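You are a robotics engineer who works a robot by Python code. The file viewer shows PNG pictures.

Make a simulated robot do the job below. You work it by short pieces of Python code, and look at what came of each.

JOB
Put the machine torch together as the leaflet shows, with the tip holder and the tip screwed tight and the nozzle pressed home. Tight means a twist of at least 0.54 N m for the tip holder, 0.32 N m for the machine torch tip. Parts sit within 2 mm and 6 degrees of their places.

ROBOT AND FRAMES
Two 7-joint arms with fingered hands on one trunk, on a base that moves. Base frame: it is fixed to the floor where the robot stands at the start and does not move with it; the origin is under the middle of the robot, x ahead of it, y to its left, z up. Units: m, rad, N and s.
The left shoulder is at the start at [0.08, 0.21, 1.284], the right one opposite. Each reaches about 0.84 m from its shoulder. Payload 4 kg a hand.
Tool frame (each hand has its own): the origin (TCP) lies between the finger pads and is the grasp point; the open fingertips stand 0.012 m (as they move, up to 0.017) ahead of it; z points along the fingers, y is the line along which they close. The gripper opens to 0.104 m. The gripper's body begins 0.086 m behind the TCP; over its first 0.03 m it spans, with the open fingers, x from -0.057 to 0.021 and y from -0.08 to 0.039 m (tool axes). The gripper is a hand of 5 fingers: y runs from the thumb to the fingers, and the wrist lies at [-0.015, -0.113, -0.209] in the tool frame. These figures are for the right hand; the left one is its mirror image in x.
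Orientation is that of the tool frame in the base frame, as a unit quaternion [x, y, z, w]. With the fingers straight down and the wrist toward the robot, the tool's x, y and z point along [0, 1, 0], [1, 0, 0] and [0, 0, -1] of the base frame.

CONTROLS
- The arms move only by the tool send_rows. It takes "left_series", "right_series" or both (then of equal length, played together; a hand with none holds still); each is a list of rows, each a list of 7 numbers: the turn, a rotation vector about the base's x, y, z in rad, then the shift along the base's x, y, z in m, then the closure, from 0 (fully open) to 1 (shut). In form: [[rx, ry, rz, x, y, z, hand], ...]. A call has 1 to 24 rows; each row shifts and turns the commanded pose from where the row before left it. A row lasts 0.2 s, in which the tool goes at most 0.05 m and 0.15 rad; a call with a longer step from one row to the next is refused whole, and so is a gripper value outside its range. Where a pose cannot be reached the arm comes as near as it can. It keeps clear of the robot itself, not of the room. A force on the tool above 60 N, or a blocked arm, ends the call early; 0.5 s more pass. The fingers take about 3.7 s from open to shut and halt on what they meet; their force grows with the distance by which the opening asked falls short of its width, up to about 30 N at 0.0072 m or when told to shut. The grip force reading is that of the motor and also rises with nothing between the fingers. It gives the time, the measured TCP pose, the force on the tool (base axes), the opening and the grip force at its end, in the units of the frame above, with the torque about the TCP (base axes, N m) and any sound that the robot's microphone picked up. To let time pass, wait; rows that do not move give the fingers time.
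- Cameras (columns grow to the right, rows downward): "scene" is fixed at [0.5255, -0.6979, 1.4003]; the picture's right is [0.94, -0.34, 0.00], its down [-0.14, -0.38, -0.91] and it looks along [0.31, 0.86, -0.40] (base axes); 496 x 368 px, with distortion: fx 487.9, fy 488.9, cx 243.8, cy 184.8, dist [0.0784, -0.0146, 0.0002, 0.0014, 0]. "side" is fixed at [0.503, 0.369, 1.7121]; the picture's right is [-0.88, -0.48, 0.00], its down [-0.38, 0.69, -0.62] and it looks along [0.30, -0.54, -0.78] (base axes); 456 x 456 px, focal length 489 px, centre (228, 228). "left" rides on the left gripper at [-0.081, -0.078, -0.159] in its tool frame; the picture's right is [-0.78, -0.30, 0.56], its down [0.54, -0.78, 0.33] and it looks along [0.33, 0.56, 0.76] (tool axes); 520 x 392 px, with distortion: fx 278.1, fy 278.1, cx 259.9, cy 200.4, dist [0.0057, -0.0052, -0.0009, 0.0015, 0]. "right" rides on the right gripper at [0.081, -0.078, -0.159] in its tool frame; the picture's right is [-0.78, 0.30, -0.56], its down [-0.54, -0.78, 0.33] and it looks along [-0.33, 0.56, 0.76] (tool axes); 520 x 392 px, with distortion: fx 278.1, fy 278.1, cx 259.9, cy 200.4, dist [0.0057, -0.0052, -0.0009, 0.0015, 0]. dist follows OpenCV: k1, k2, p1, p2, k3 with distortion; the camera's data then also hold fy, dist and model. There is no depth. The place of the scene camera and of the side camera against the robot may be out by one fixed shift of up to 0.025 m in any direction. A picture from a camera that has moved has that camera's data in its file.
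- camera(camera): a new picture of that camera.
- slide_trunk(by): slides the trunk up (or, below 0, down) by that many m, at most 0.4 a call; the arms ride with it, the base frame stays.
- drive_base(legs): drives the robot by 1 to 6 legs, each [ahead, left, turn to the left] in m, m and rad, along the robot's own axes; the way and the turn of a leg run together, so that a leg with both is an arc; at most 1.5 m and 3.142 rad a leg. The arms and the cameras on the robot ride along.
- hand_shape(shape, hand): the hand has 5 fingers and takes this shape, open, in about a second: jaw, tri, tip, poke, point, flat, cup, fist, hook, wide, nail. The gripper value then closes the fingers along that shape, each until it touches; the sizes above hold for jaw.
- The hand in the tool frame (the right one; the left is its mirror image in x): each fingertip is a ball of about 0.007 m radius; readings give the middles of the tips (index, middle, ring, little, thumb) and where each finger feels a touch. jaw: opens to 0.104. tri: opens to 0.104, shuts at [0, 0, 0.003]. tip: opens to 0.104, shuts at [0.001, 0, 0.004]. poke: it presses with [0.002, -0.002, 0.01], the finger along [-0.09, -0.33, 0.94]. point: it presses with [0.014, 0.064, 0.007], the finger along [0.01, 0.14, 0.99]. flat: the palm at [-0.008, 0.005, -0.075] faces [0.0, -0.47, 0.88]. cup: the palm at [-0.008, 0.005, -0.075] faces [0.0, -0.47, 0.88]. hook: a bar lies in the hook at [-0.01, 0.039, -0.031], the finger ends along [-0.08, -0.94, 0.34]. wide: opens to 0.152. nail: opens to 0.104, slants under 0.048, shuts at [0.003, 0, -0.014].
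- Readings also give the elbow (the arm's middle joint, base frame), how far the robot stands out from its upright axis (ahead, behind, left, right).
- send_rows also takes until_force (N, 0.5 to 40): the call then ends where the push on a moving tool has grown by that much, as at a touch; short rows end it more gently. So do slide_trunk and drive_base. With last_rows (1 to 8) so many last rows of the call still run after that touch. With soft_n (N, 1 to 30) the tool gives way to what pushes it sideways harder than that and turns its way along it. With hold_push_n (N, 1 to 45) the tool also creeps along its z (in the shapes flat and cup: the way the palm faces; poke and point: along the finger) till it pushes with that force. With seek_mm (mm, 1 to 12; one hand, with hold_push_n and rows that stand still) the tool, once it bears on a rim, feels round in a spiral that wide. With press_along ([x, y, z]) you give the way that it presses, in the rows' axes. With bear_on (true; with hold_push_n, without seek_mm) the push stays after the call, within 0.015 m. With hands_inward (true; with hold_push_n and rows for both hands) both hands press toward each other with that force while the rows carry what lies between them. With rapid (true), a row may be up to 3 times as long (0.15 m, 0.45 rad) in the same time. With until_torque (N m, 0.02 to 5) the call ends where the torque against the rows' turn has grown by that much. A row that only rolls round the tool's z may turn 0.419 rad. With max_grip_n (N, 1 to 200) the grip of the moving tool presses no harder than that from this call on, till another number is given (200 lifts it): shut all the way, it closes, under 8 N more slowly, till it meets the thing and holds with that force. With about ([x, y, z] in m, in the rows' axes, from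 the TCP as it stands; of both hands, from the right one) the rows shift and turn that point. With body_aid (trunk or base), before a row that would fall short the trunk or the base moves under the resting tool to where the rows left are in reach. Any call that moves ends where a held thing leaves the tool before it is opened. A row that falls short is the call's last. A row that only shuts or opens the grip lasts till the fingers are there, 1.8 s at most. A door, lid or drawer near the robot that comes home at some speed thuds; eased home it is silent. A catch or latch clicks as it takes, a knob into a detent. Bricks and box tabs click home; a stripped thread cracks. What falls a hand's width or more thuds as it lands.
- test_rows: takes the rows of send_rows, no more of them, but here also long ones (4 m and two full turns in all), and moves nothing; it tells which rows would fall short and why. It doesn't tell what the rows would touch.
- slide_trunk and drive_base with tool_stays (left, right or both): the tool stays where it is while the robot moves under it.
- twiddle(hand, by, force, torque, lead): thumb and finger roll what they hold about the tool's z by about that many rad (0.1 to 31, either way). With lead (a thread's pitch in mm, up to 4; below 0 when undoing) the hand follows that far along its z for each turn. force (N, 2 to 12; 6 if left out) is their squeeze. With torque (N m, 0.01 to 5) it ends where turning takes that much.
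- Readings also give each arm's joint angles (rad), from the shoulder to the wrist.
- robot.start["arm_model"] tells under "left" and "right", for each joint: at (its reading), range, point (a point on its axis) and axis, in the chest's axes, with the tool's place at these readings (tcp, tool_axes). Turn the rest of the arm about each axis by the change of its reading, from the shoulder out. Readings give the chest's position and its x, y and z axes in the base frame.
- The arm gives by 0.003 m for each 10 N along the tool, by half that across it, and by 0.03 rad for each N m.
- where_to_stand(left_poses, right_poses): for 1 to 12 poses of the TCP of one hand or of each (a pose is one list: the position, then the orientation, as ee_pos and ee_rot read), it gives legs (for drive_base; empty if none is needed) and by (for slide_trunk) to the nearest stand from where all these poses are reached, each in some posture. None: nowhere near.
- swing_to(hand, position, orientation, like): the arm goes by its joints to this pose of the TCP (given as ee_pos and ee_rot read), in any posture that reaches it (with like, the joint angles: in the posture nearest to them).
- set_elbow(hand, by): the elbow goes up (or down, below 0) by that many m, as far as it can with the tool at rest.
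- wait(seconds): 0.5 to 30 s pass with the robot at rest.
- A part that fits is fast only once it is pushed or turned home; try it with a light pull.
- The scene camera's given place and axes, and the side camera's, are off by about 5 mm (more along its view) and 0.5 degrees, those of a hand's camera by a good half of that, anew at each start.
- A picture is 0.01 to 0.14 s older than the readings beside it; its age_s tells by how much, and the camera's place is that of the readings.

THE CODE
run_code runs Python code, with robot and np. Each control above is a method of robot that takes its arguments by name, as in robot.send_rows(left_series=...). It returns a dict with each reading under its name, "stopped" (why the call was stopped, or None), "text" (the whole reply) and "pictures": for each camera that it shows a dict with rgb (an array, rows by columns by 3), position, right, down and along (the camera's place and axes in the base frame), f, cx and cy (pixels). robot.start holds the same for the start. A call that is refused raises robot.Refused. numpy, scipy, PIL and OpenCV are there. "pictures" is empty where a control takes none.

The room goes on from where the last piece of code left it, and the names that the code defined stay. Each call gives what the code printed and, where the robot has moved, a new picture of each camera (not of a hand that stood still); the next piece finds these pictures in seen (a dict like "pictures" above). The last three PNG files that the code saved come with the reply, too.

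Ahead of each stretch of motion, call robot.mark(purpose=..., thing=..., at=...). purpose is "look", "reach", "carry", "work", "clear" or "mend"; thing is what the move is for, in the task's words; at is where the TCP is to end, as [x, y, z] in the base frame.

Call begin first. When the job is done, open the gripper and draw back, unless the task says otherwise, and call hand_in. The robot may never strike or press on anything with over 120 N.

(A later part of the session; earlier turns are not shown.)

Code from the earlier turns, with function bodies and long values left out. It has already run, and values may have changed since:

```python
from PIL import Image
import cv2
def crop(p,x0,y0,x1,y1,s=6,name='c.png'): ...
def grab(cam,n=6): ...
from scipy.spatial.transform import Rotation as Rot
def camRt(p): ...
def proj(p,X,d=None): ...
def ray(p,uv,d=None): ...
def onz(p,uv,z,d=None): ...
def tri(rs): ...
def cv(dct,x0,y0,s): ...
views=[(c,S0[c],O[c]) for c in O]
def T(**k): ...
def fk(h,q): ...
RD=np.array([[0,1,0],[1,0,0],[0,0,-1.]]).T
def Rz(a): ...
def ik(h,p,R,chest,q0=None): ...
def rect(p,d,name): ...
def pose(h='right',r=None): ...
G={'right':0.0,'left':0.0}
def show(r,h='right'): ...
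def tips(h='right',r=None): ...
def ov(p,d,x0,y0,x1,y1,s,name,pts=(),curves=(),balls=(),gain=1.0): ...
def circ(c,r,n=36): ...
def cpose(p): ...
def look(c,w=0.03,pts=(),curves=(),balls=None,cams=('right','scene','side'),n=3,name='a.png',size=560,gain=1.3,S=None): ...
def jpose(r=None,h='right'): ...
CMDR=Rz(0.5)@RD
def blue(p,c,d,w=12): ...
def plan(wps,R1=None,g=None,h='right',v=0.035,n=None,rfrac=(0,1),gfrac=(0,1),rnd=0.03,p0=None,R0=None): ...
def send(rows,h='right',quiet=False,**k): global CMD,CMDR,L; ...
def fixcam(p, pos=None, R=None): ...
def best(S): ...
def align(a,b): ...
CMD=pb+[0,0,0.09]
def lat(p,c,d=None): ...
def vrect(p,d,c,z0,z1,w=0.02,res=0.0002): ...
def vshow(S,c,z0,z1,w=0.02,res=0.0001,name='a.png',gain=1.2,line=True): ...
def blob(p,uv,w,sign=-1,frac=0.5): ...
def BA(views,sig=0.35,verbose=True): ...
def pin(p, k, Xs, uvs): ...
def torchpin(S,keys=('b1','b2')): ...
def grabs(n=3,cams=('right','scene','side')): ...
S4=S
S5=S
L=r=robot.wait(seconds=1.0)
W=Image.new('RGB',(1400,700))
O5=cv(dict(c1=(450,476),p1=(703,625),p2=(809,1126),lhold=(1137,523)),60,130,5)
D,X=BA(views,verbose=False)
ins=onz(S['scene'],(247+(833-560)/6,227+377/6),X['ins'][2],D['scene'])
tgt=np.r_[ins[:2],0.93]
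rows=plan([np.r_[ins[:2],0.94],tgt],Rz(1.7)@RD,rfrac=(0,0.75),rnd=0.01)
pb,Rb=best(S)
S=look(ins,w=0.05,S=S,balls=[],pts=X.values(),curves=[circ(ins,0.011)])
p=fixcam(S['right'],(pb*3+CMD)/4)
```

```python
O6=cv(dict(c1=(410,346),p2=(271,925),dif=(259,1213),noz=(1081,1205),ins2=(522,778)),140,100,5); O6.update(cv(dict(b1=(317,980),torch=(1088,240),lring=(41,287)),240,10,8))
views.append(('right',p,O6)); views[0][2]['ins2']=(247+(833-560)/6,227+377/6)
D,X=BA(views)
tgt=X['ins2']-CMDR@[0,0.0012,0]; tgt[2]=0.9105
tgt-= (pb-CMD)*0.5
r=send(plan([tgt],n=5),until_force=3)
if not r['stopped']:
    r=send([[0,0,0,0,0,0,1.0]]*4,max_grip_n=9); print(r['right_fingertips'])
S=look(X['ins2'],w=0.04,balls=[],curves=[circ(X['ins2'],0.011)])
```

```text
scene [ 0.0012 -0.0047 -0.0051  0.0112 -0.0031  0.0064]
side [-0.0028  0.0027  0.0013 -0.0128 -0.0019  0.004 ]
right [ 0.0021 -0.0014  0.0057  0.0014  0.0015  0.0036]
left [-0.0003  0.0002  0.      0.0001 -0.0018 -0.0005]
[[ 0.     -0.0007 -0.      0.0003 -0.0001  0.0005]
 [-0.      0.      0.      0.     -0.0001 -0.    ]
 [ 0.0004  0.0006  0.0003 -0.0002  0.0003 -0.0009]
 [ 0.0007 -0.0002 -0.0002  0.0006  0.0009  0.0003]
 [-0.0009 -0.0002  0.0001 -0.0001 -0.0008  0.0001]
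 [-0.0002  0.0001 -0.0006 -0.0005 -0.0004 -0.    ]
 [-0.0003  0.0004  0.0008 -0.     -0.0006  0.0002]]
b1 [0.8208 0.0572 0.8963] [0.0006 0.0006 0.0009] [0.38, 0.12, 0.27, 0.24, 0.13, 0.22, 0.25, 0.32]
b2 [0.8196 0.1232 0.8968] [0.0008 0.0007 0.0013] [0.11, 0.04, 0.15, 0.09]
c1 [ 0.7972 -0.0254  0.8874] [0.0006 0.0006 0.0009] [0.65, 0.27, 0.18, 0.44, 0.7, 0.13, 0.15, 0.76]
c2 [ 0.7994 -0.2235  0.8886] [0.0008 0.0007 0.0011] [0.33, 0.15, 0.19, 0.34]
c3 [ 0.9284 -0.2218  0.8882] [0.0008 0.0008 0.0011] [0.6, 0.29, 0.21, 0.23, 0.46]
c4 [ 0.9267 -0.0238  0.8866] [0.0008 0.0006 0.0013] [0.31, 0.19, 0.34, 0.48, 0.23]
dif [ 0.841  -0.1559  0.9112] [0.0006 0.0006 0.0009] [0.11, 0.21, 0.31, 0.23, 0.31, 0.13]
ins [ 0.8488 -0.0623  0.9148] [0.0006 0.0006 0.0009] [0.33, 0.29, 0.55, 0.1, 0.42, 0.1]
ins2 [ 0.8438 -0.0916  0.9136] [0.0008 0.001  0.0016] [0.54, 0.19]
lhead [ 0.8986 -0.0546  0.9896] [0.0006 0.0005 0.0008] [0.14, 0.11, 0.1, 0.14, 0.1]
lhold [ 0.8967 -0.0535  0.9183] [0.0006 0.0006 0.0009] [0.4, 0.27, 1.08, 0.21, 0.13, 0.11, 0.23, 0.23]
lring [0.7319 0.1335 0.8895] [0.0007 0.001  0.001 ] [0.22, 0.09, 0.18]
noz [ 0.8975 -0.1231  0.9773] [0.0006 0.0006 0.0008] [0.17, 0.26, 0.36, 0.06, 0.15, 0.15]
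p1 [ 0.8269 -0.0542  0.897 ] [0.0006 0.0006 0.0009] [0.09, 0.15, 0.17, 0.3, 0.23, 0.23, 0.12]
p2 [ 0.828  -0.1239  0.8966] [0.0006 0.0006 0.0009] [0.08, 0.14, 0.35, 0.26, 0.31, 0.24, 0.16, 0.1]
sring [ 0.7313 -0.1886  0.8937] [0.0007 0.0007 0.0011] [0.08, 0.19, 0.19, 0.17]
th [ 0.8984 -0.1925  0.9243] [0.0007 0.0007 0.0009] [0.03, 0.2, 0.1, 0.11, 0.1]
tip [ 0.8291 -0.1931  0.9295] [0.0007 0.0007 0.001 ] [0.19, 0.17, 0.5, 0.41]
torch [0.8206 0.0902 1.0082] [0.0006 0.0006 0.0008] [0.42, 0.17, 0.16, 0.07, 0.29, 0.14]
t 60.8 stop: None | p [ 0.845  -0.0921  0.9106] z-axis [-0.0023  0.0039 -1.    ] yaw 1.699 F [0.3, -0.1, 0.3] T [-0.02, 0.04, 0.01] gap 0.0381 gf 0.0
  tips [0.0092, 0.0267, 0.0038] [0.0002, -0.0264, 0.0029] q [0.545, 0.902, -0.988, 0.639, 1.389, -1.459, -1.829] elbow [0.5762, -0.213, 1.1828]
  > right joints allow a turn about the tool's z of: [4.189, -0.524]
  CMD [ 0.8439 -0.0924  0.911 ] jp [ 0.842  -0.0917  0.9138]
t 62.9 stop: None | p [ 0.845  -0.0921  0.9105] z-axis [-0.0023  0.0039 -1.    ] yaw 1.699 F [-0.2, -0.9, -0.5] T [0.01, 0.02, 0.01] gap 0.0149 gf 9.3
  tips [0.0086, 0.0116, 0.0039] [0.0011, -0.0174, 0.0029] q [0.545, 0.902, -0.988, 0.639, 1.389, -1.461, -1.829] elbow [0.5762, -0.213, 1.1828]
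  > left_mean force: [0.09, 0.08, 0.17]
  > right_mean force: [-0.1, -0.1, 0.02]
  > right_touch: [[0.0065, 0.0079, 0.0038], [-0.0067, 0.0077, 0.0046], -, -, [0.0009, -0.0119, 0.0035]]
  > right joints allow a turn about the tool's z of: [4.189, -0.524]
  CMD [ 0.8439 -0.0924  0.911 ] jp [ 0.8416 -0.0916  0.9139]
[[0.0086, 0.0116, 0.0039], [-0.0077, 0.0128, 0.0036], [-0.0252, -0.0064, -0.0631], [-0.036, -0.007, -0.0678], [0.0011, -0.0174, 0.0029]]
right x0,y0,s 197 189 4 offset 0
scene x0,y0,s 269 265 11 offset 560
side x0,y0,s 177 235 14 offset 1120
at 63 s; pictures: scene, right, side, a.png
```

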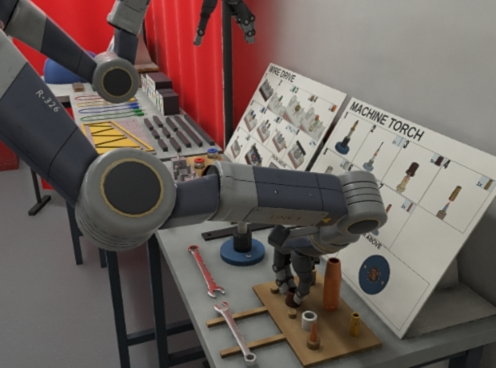

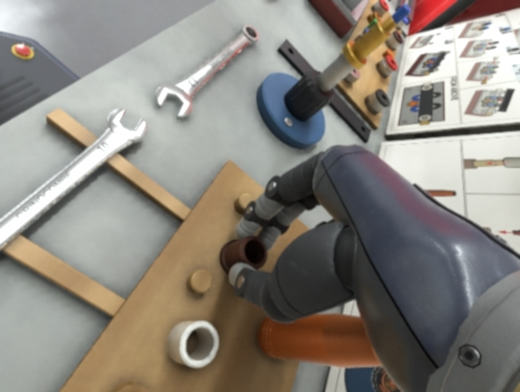

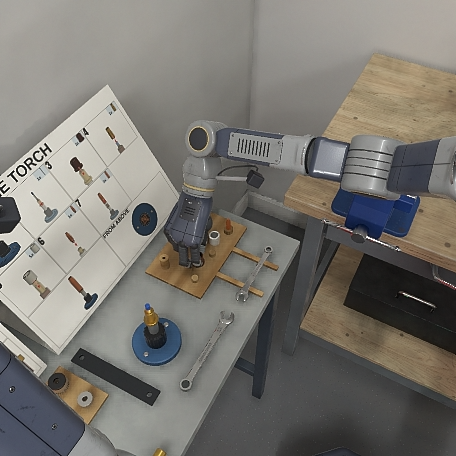

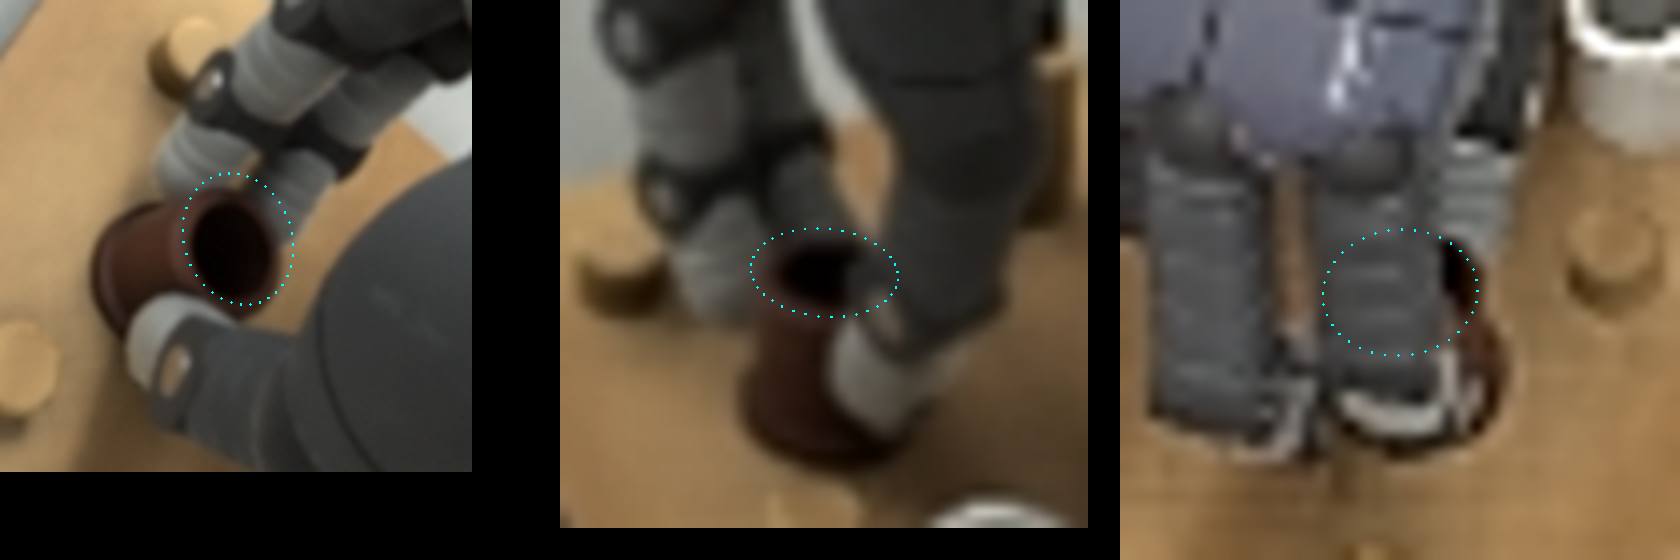

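```python
TX=X['torch'].copy()
R1=Rz(0.5)@RD
tgt=TX-R1@[0,-0.0008,0]; tgt[2]=1.047
robot.mark(purpose='carry',thing='insulator',at=[*tgt[:2].tolist(),0.996])
r=send(plan([np.r_[CMD[:2]+[-0.005,0.005],1.04],np.r_[tgt[:2],1.072],tgt],R1,rfrac=(0.2,0.92),rnd=0.05))
S=grabs(); print(best(S)[0]); S=torchpin(S)
vshow(S,TX,0.97,1.06,w=0.025,res=0.0001)
```

```text
t 67.2 stop: None | p [0.8218 0.0908 1.0474] z-axis [ 0.  0. -1.] yaw 0.503 F [0.6, -0.2, -0.1] T [-0.01, -0.02, 0.03] gap 0.0149 gf 8.6
  tips [0.0086, 0.0116, 0.0039] [0.0011, -0.0174, 0.0029] q [0.464, 0.661, -1.091, 1.681, 0.456, -1.319, 0.264] elbow [0.5388, -0.1766, 1.1307]
  > right_touch: [[0.0059, 0.0076, 0.004], [-0.0067, 0.0076, 0.0039], -, -, [0.0001, -0.0119, 0.0028]]
  > right joints allow a turn about the tool's z of: [1.396, -2.967]
  CMD [0.8213 0.0906 1.047 ] jp [0.8198 0.0947 1.0488]
[0.822  0.0919 1.0472]
pin shift [ 0.0003 -0.001   0.0001]
right lateral [-0.2969 -0.9549] centre px 250
scene lateral [ 0.9411 -0.3382] centre px 750
side lateral [-0.6788 -0.7343] centre px 1250
at 67 s; pictures: scene, right, side, a.png
```

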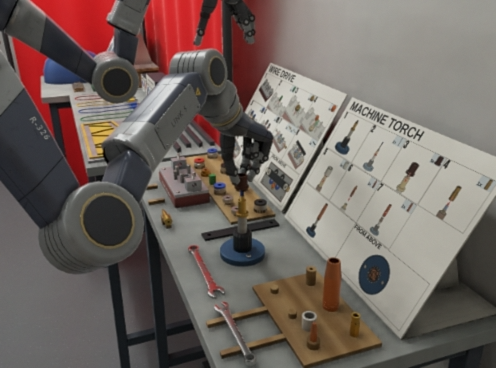

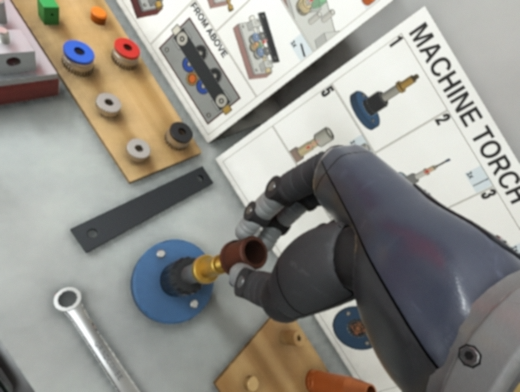

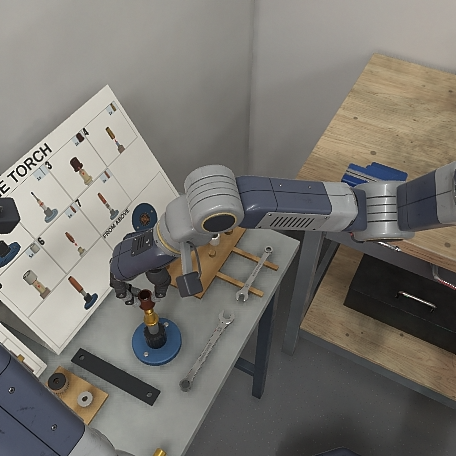

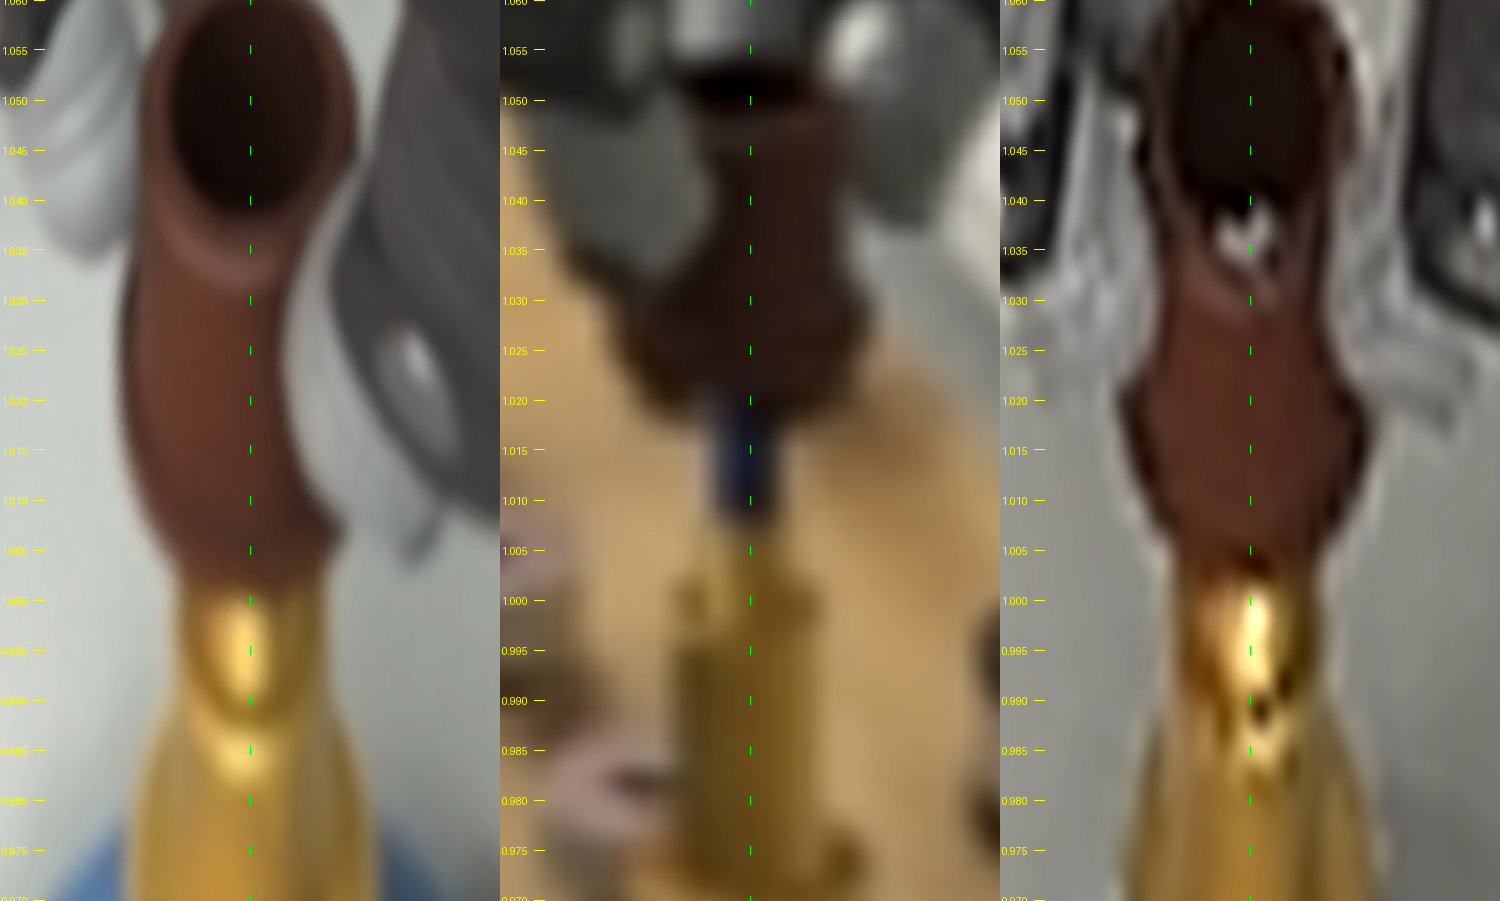

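```python
rows=[[0,0,0,-0.0003/4,-0.0005/4,-0.005,1]]*4+[[0,0,0,0,0,-0.002,1]]*4+[[0,0,0,0,0,-0.004,1]]*4+[[0,0,0,0,0,-0.0015,1]]*10
r=send(rows,until_force=4)
S=grabs(); print(best(S)[0]); S=torchpin(S)
vshow(S,TX,0.95,1.04,w=0.025,res=0.0001)
```

```text
t 71.8 stop: stopped in row 21 (right hand): the force on the tool changed by as much as was asked; the commanded pose now lies on the row's line, as far along as the tool got | p [0.8233 0.0929 0.9955] z-axis [ 0.0027  0.0007 -1.    ] yaw 0.503 F [0.0, 1.3, 0.7] T [0.01, -0.05, 0.0] gap 0.015 gf 8.8
  tips [0.0086, 0.0116, 0.0039] [0.0011, -0.0174, 0.0029] q [0.51, 0.569, -1.152, 1.6, 0.394, -1.18, 0.22] elbow [0.5152, -0.171, 1.1163]
  > right_touch: [[0.0062, 0.0085, 0.0036], [-0.0067, 0.0079, 0.0036], -, -, [0.0006, -0.0128, 0.0034]]
  > right joints allow a turn about the tool's z of: [2.967, -2.793]
  > stopped in row 21 (right hand): the force on the tool changed by as much as was asked; the commanded pose now lies on the row's line, as far along as the tool got
  CMD [0.8233 0.0929 0.9955] jp [0.82   0.0918 0.9973]
[0.8226 0.0917 0.9955]
pin shift [ 0.0006 -0.0017 -0.0001]
right lateral [-0.29  -0.957] centre px 250
scene lateral [ 0.9411 -0.3382] centre px 750
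side lateral [-0.6788 -0.7343] centre px 1250
at 72 s; pictures: scene, right, side, a.png
```

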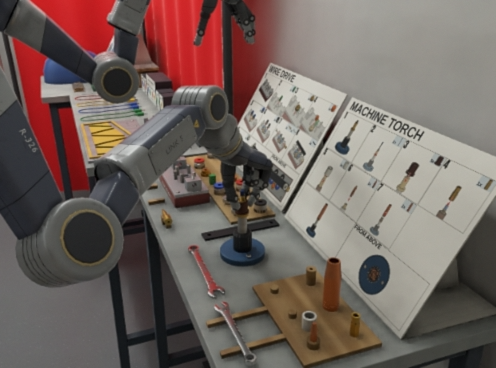

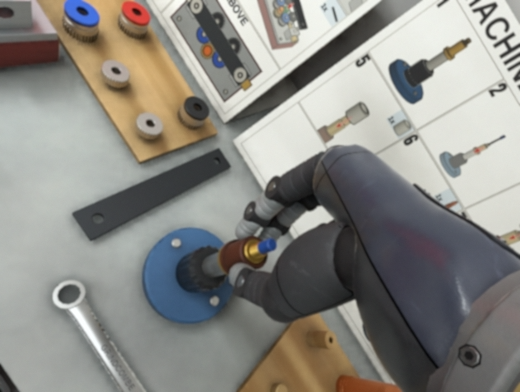

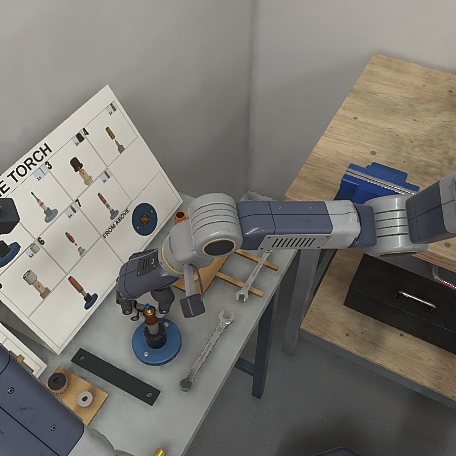

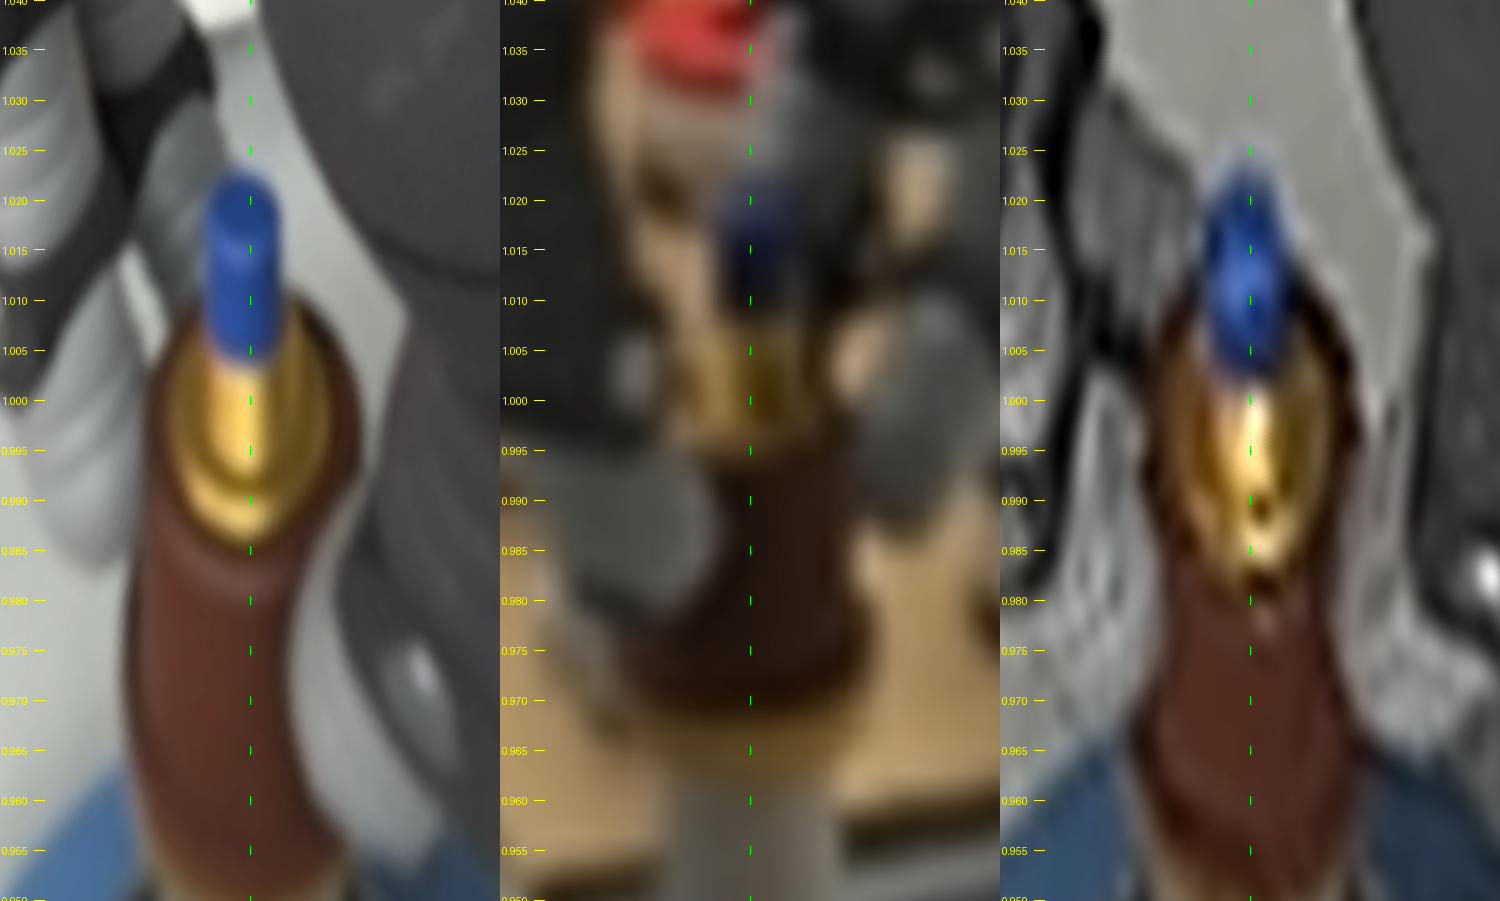

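```python
CMD=np.array([0.8215,0.0907,0.9955]); CMDR=Rz(0.5)@RD
def send(rows,h='right',quiet=False,**k):
    global L,CMD,CMDR
    r=robot.send_rows(**{h+'_series':[[float(x) for x in w] for w in rows]},**k); L=r; G[h]=rows[-1][6]
    if h=='right':
        if 'hold_push_n' in k or 'soft_n' in k or 'about' in k or (r['stopped'] and 'until_force' not in k): CMD,CMDR=pose()
        elif r['stopped']:
            p=pose()[0]; c=CMD.copy(); R=CMDR.copy(); bst=(9,c,R)
            for w in rows:
                for _ in range(10):
                    c=c+np.array(w[3:6])/10; R=Rot.from_rotvec(np.array(w[:3])/10).as_matrix()@R
                    if np.linalg.norm(c-p)<bst[0]: bst=(np.linalg.norm(c-p),c,R)
            CMD,CMDR=bst[1:]
        else:
            for w in rows: CMD=CMD+np.array(w[3:6]); CMDR=Rot.from_rotvec(w[:3]).as_matrix()@CMDR
    if not quiet: show(r,h); print('  CMD',CMD,'jp',jpose()[0])
    return r
robot.mark(purpose='clear',thing='insulator',at=[0.8215,0.0907,1.05])
r=send([[0,0,0,0,0,0,0.66]],quiet=True)
tgt=np.r_[X['th'][:2],0.955]
robot.mark(purpose='reach',thing='tip holder',at=[*tgt[:2].tolist(),0.918])
r=send(plan([np.r_[CMD[:2],1.07],np.r_[tgt[:2],1.05],tgt],Rz(0.2)@RD,g=0.68,rfrac=(0.1,0.85),rnd=0.04))
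S=grabs(5); pb,Rb=best(S); print(pb); S['right']=fixcam(S['right'],(pb*3+CMD)/4)
S=look(X['th']-[0,0,0.015],w=0.03,S=S,balls=[],pts=[X['th']],gain=1.6)
```

```text
t 77.5 stop: None | p [ 0.8982 -0.1925  0.9526] z-axis [ 0.0038  0.0046 -1.    ] yaw 0.203 F [0.1, 0.3, 0.1] T [0.0, 0.02, 0.0] gap 0.0333 gf 0.0
  tips [0.0088, 0.0239, 0.005] [-0.0003, -0.0248, 0.0026] q [0.871, 0.644, -0.89, 1.199, 0.675, -1.007, -0.314] elbow [0.4866, -0.2229, 1.1273]
  > right joints allow a turn about the tool's z of: [2.269, -1.222]
  CMD [ 0.8984 -0.1925  0.955 ] jp [ 0.8952 -0.1929  0.9546]
[ 0.8979 -0.1932  0.9529]
right x0,y0,s 186 223 7 offset 0
scene x0,y0,s 334 302 14 offset 560
side x0,y0,s 185 199 20 offset 1120
at 77 s; pictures: scene, right, side, a.png
```

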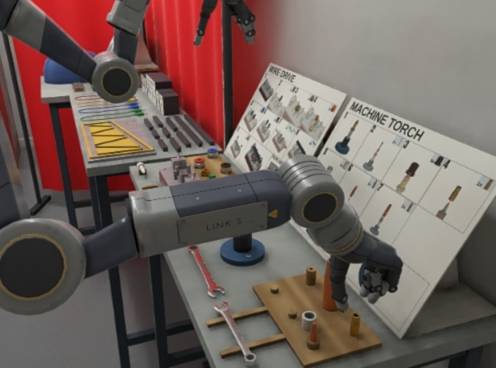

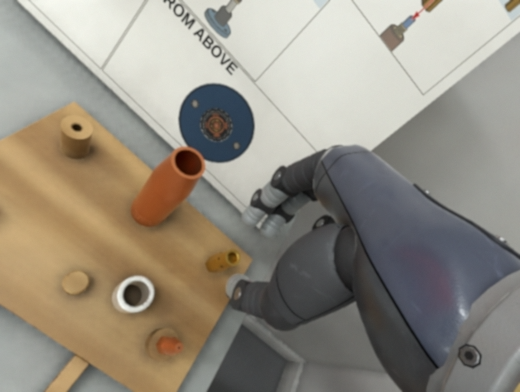

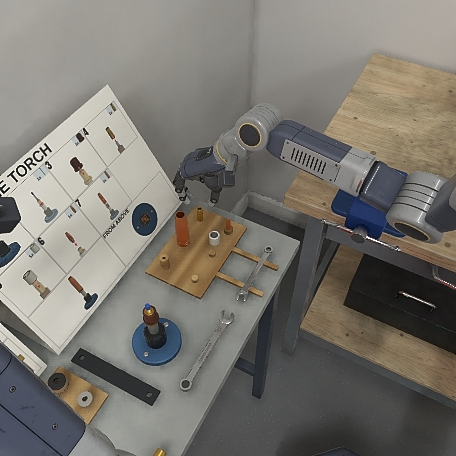

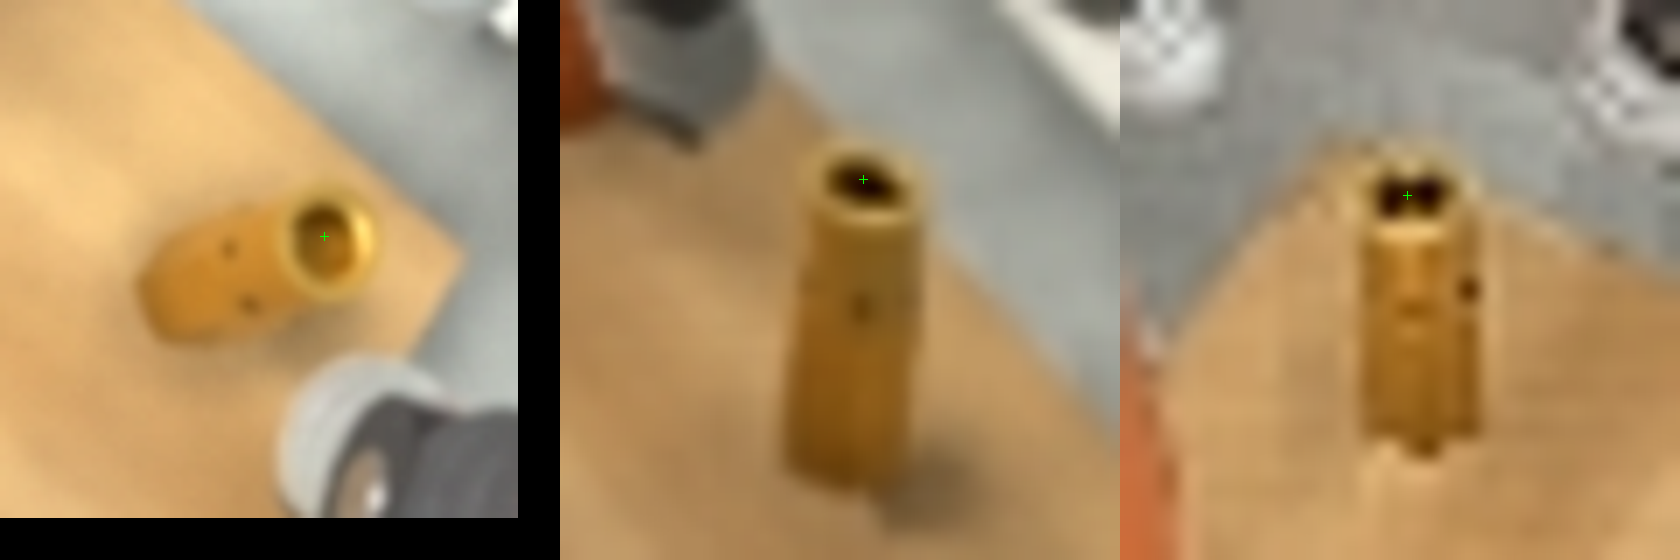

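```python
S7=S
def sharp(p,amt=1.5,sig=1.2):
    q=dict(p); a=p['rgb'].astype(np.float32); q['rgb']=np.clip(a+amt*(a-cv2.GaussianBlur(a,(0,0),sig)),0,255).astype(np.uint8); return q
p=fixcam(grab('right',12),(pb*3+CMD)/4); S7['right']=p
Sx=dict(S7); Sx['right']=sharp(p); Sx['scene']=sharp(S7['scene'],1)
vshow(Sx,X['th'],0.87,0.94,w=0.02,res=0.0001,gain=1.5,name='a.png')
vshow(Sx,X['tip'],0.87,0.94,w=0.02,res=0.0001,gain=1.5,name='b.png')
W=Image.new('RGB',(1800,900)); q=Image.fromarray(np.clip(Sx['right']['rgb']*1.3,0,255).astype(np.uint8))
W.paste(q.crop((143,320,193,370)).resize((600,600),Image.LANCZOS),(0,0)); W.paste(q.crop((198,236,248,286)).resize((600,600),Image.LANCZOS),(600,0)); W.paste(q.crop((192,100,242,150)).resize((600,600),Image.LANCZOS),(1200,0))
W.paste(Image.fromarray(sharp(S5['right'])['rgb']).crop((365,85,445,135)).resize((480,300),Image.LANCZOS),(0,600))
W.paste(Image.fromarray(sharp(S5['right'])['rgb']).crop((330,0,410,50)).resize((480,300),Image.LANCZOS),(500,600))
W.paste(Image.fromarray(sharp(p)['rgb']).crop((370,0,450,50)).resize((480,300),Image.LANCZOS),(1000,600))
W.save('c.png')
```

```text
right lateral [-0.5442 -0.839 ] centre px 200
scene lateral [ 0.8129 -0.5823] centre px 600
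side lateral [-0.8278 -0.561 ] centre px 1000
right lateral [-0.9365 -0.3507] centre px 200
scene lateral [ 0.8654 -0.5011] centre px 600
side lateral [-0.8747 -0.4847] centre px 1000
at 77 s; pictures: a.png, b.png, c.png
```

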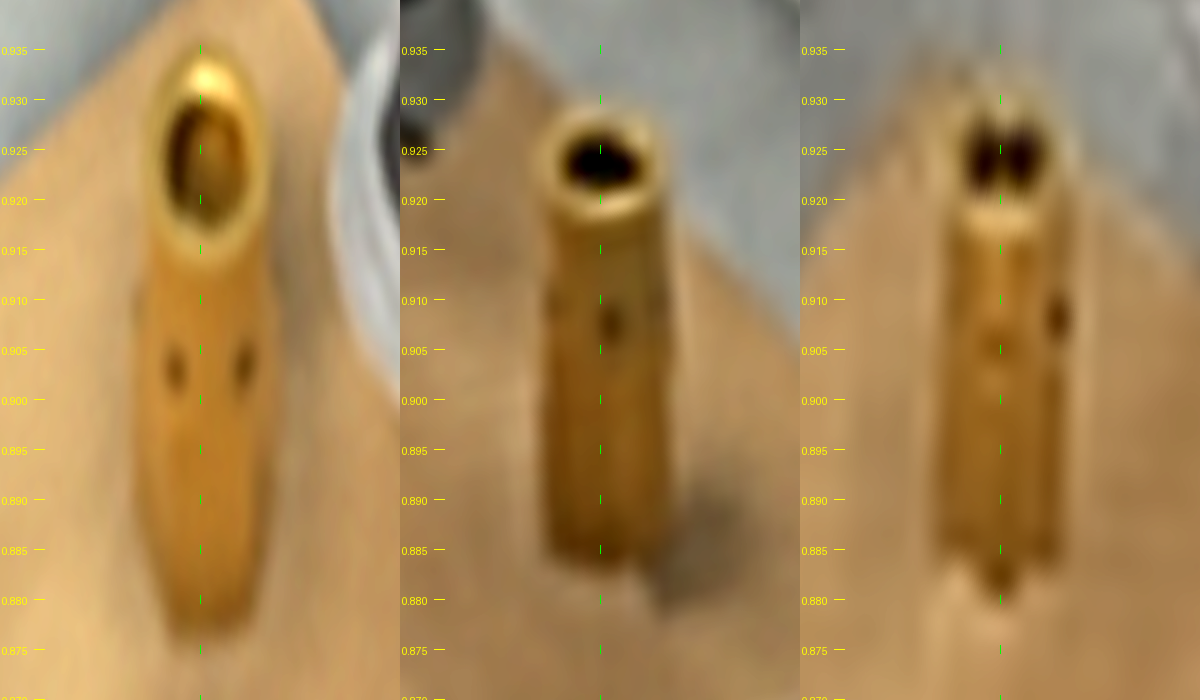

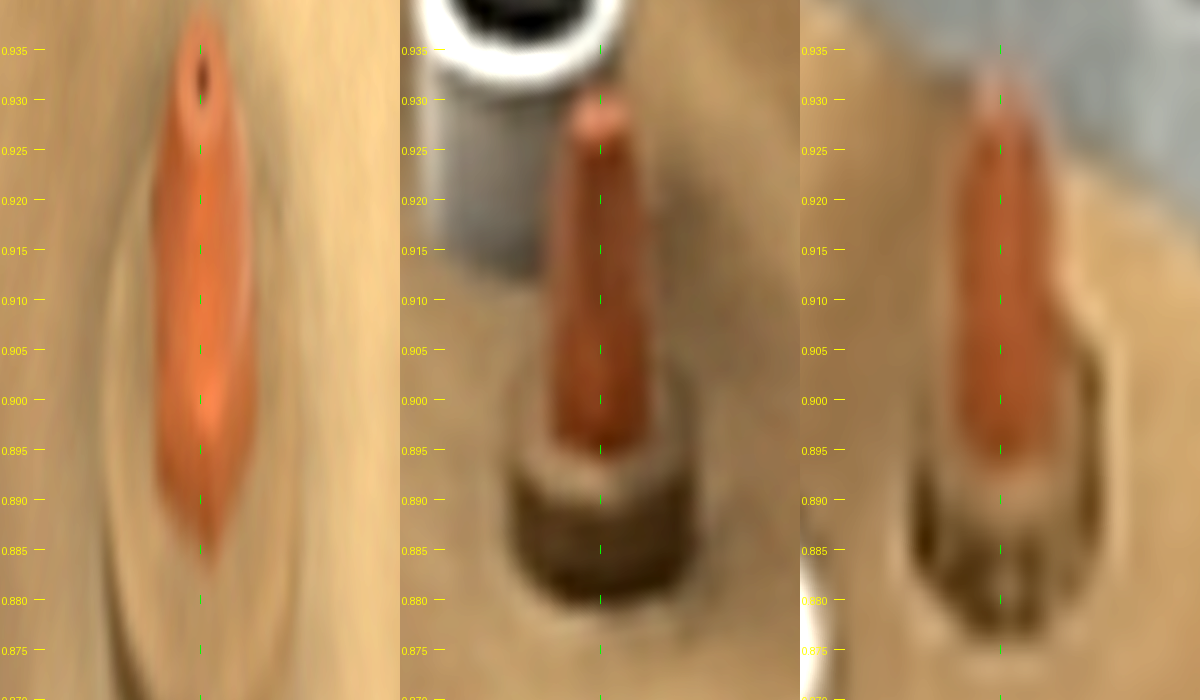

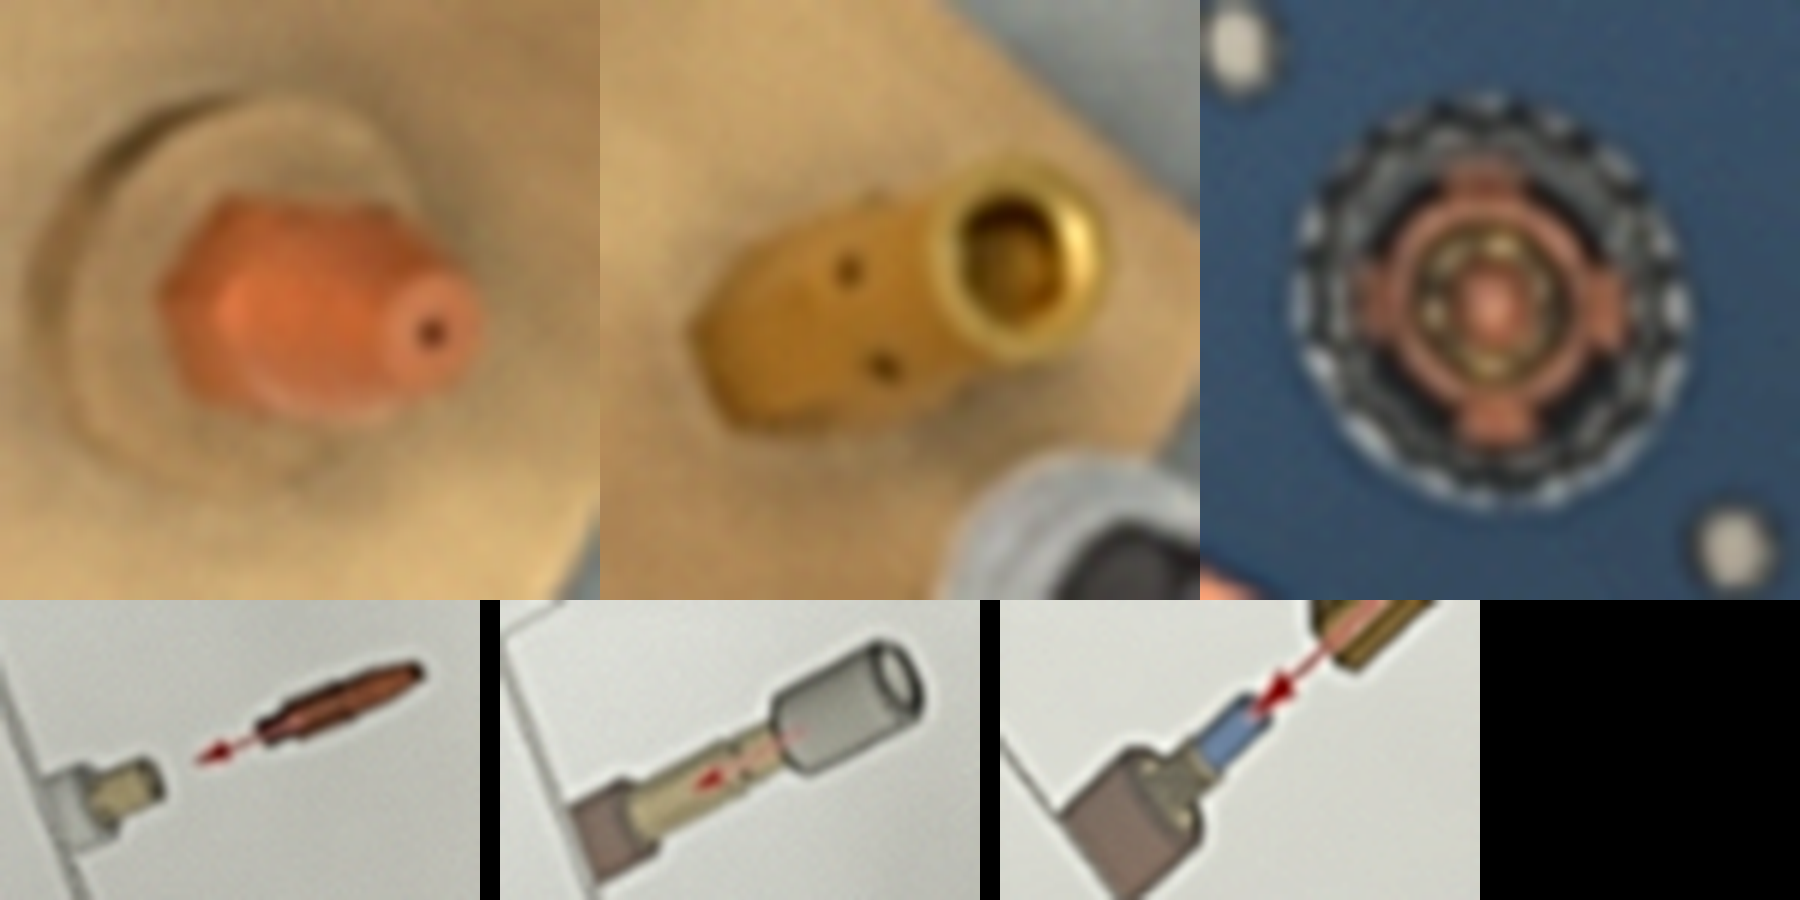

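```python
p=S7['right']
tgt=X['th']-CMDR@[0,0.0008,0]; tgt[2]=0.9205
tgt-=(pb-CMD)*[0.5,0.5,0.8]
r=send(plan([tgt],g=0.76,n=6),until_force=3)
if not r['stopped']:
    r=send([[0,0,0,0,0,0,1.0]]*5,max_grip_n=9); print(r['right_fingertips'])
S=grabs(); pb,Rb=best(S); print(pb); S['right']=fixcam(S['right'],pb)
vshow(S,X['th'],0.87,0.94,w=0.025,res=0.0001,gain=1.5)
```

```text
t 79.4 stop: None | p [ 0.8972 -0.1919  0.9183] z-axis [ 0.0053  0.0034 -1.    ] yaw 0.203 F [0.2, 0.7, -1.0] T [0.01, 0.02, 0.02] gap 0.0244 gf 0.1
  tips [0.0083, 0.0196, 0.0034] [0.0007, -0.0211, 0.0029] q [0.867, 0.621, -0.916, 1.117, 0.695, -0.909, -0.356] elbow [0.4844, -0.2181, 1.1262]
  > right joints allow a turn about the tool's z of: [2.269, -1.047]
  CMD [ 0.8979 -0.1923  0.9222] jp [ 0.8947 -0.1923  0.9216]
t 81.6 stop: None | p [ 0.8974 -0.1921  0.9185] z-axis [ 0.0053  0.0034 -1.    ] yaw 0.203 F [-0.7, 0.8, 0.7] T [-0.02, 0.01, 0.03] gap 0.0039 gf 10.0
  tips [0.009, 0.0093, 0.0041] [0.0, -0.0081, 0.0025] q [0.867, 0.621, -0.916, 1.117, 0.695, -0.909, -0.354] elbow [0.4844, -0.2181, 1.1262]
  > left_mean force: [0.16, 0.06, 0.15]
  > right_mean force: [0.0, -0.09, 0.13]
  > right_touch: [[0.0054, 0.0065, 0.0043], [-0.0045, 0.0075, 0.0062], -, -, [0.0007, -0.0037, 0.0041]]
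  > right joints allow a turn about the tool's z of: [2.269, -1.047]
  CMD [ 0.8979 -0.1923  0.9222] jp [ 0.8948 -0.1924  0.9216]
[[0.009, 0.0093, 0.0041], [-0.0081, 0.0099, 0.004], [-0.0251, -0.0064, -0.0645], [-0.0356, -0.0065, -0.069], [0.0, -0.0081, 0.0025]]
[ 0.8972 -0.1929  0.9192]
right lateral [-0.5418 -0.8405] centre px 250
scene lateral [ 0.8129 -0.5823] centre px 750
side lateral [-0.8278 -0.561 ] centre px 1250
at 82 s; pictures: scene, right, side, a.png
```

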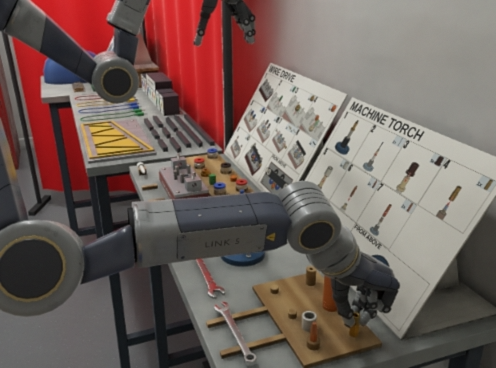

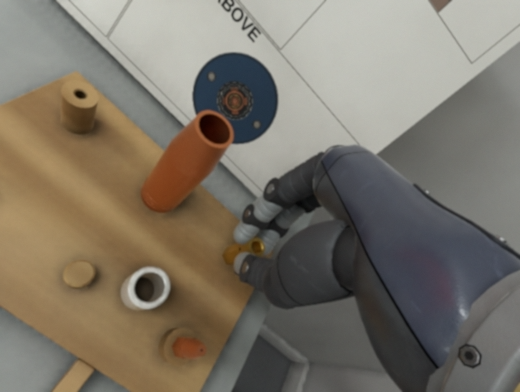

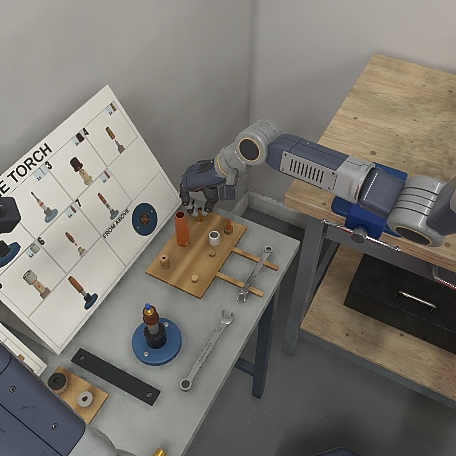

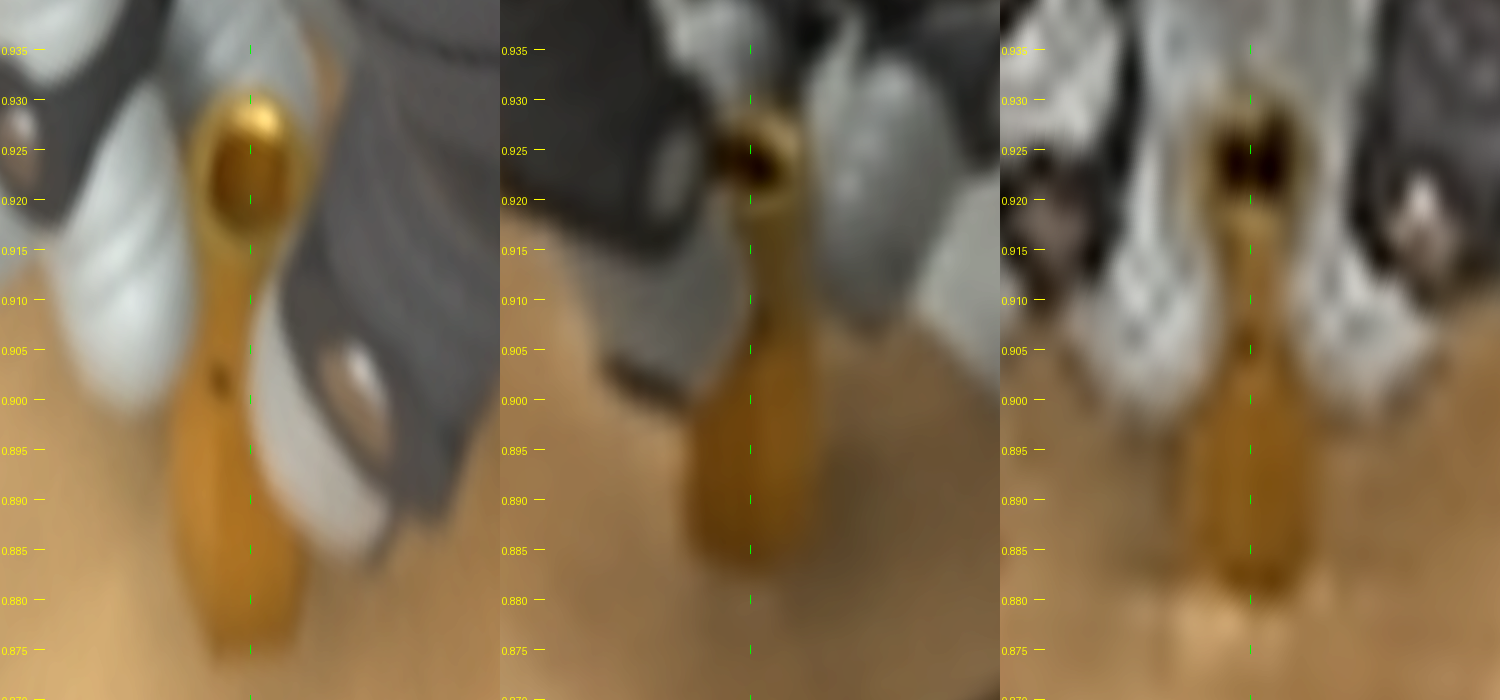

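```python
R1=Rz(1.1)@RD
tgt=TX-R1@[0.0004,0.0018,0]; tgt[2]=1.056
robot.mark(purpose='carry',thing='tip holder',at=[*tgt[:2].tolist(),1.038])
r=send(plan([np.r_[CMD[:2],1.06],np.r_[tgt[:2],1.085],tgt],R1,rfrac=(0.2,0.92),rnd=0.05))
S=grabs(); print(best(S)[0]); S=torchpin(S)
vshow(S,TX,0.98,1.07,w=0.025,res=0.0001)
```

```text
t 85.7 stop: None | p [0.8174 0.0895 1.0557] z-axis [-0.0054  0.0033 -1.    ] yaw 1.100 F [0.0, 0.2, 0.2] T [0.02, 0.0, -0.01] gap 0.0039 gf 8.9
  tips [0.009, 0.0093, 0.0041] [0.0017, -0.0091, 0.0035] q [0.503, 0.782, -1.035, 1.522, 0.981, -1.316, -0.454] elbow [0.5576, -0.1947, 1.1532]
  > right_touch: [[0.0058, 0.0062, 0.0038], [-0.0046, 0.0058, 0.0054], -, -, [-0.0011, -0.0036, 0.004]]
  > right joints allow a turn about the tool's z of: [1.92, -2.443]
  CMD [0.8201 0.0884 1.056 ] jp [0.8165 0.089  1.0578]
[0.8183 0.0889 1.0555]
pin shift [ 0.0004 -0.0019  0.    ]
right lateral [ 0.316  -0.9488] centre px 250
scene lateral [ 0.9411 -0.3382] centre px 750
side lateral [-0.6788 -0.7343] centre px 1250
at 86 s; pictures: scene, right, side, a.png
```

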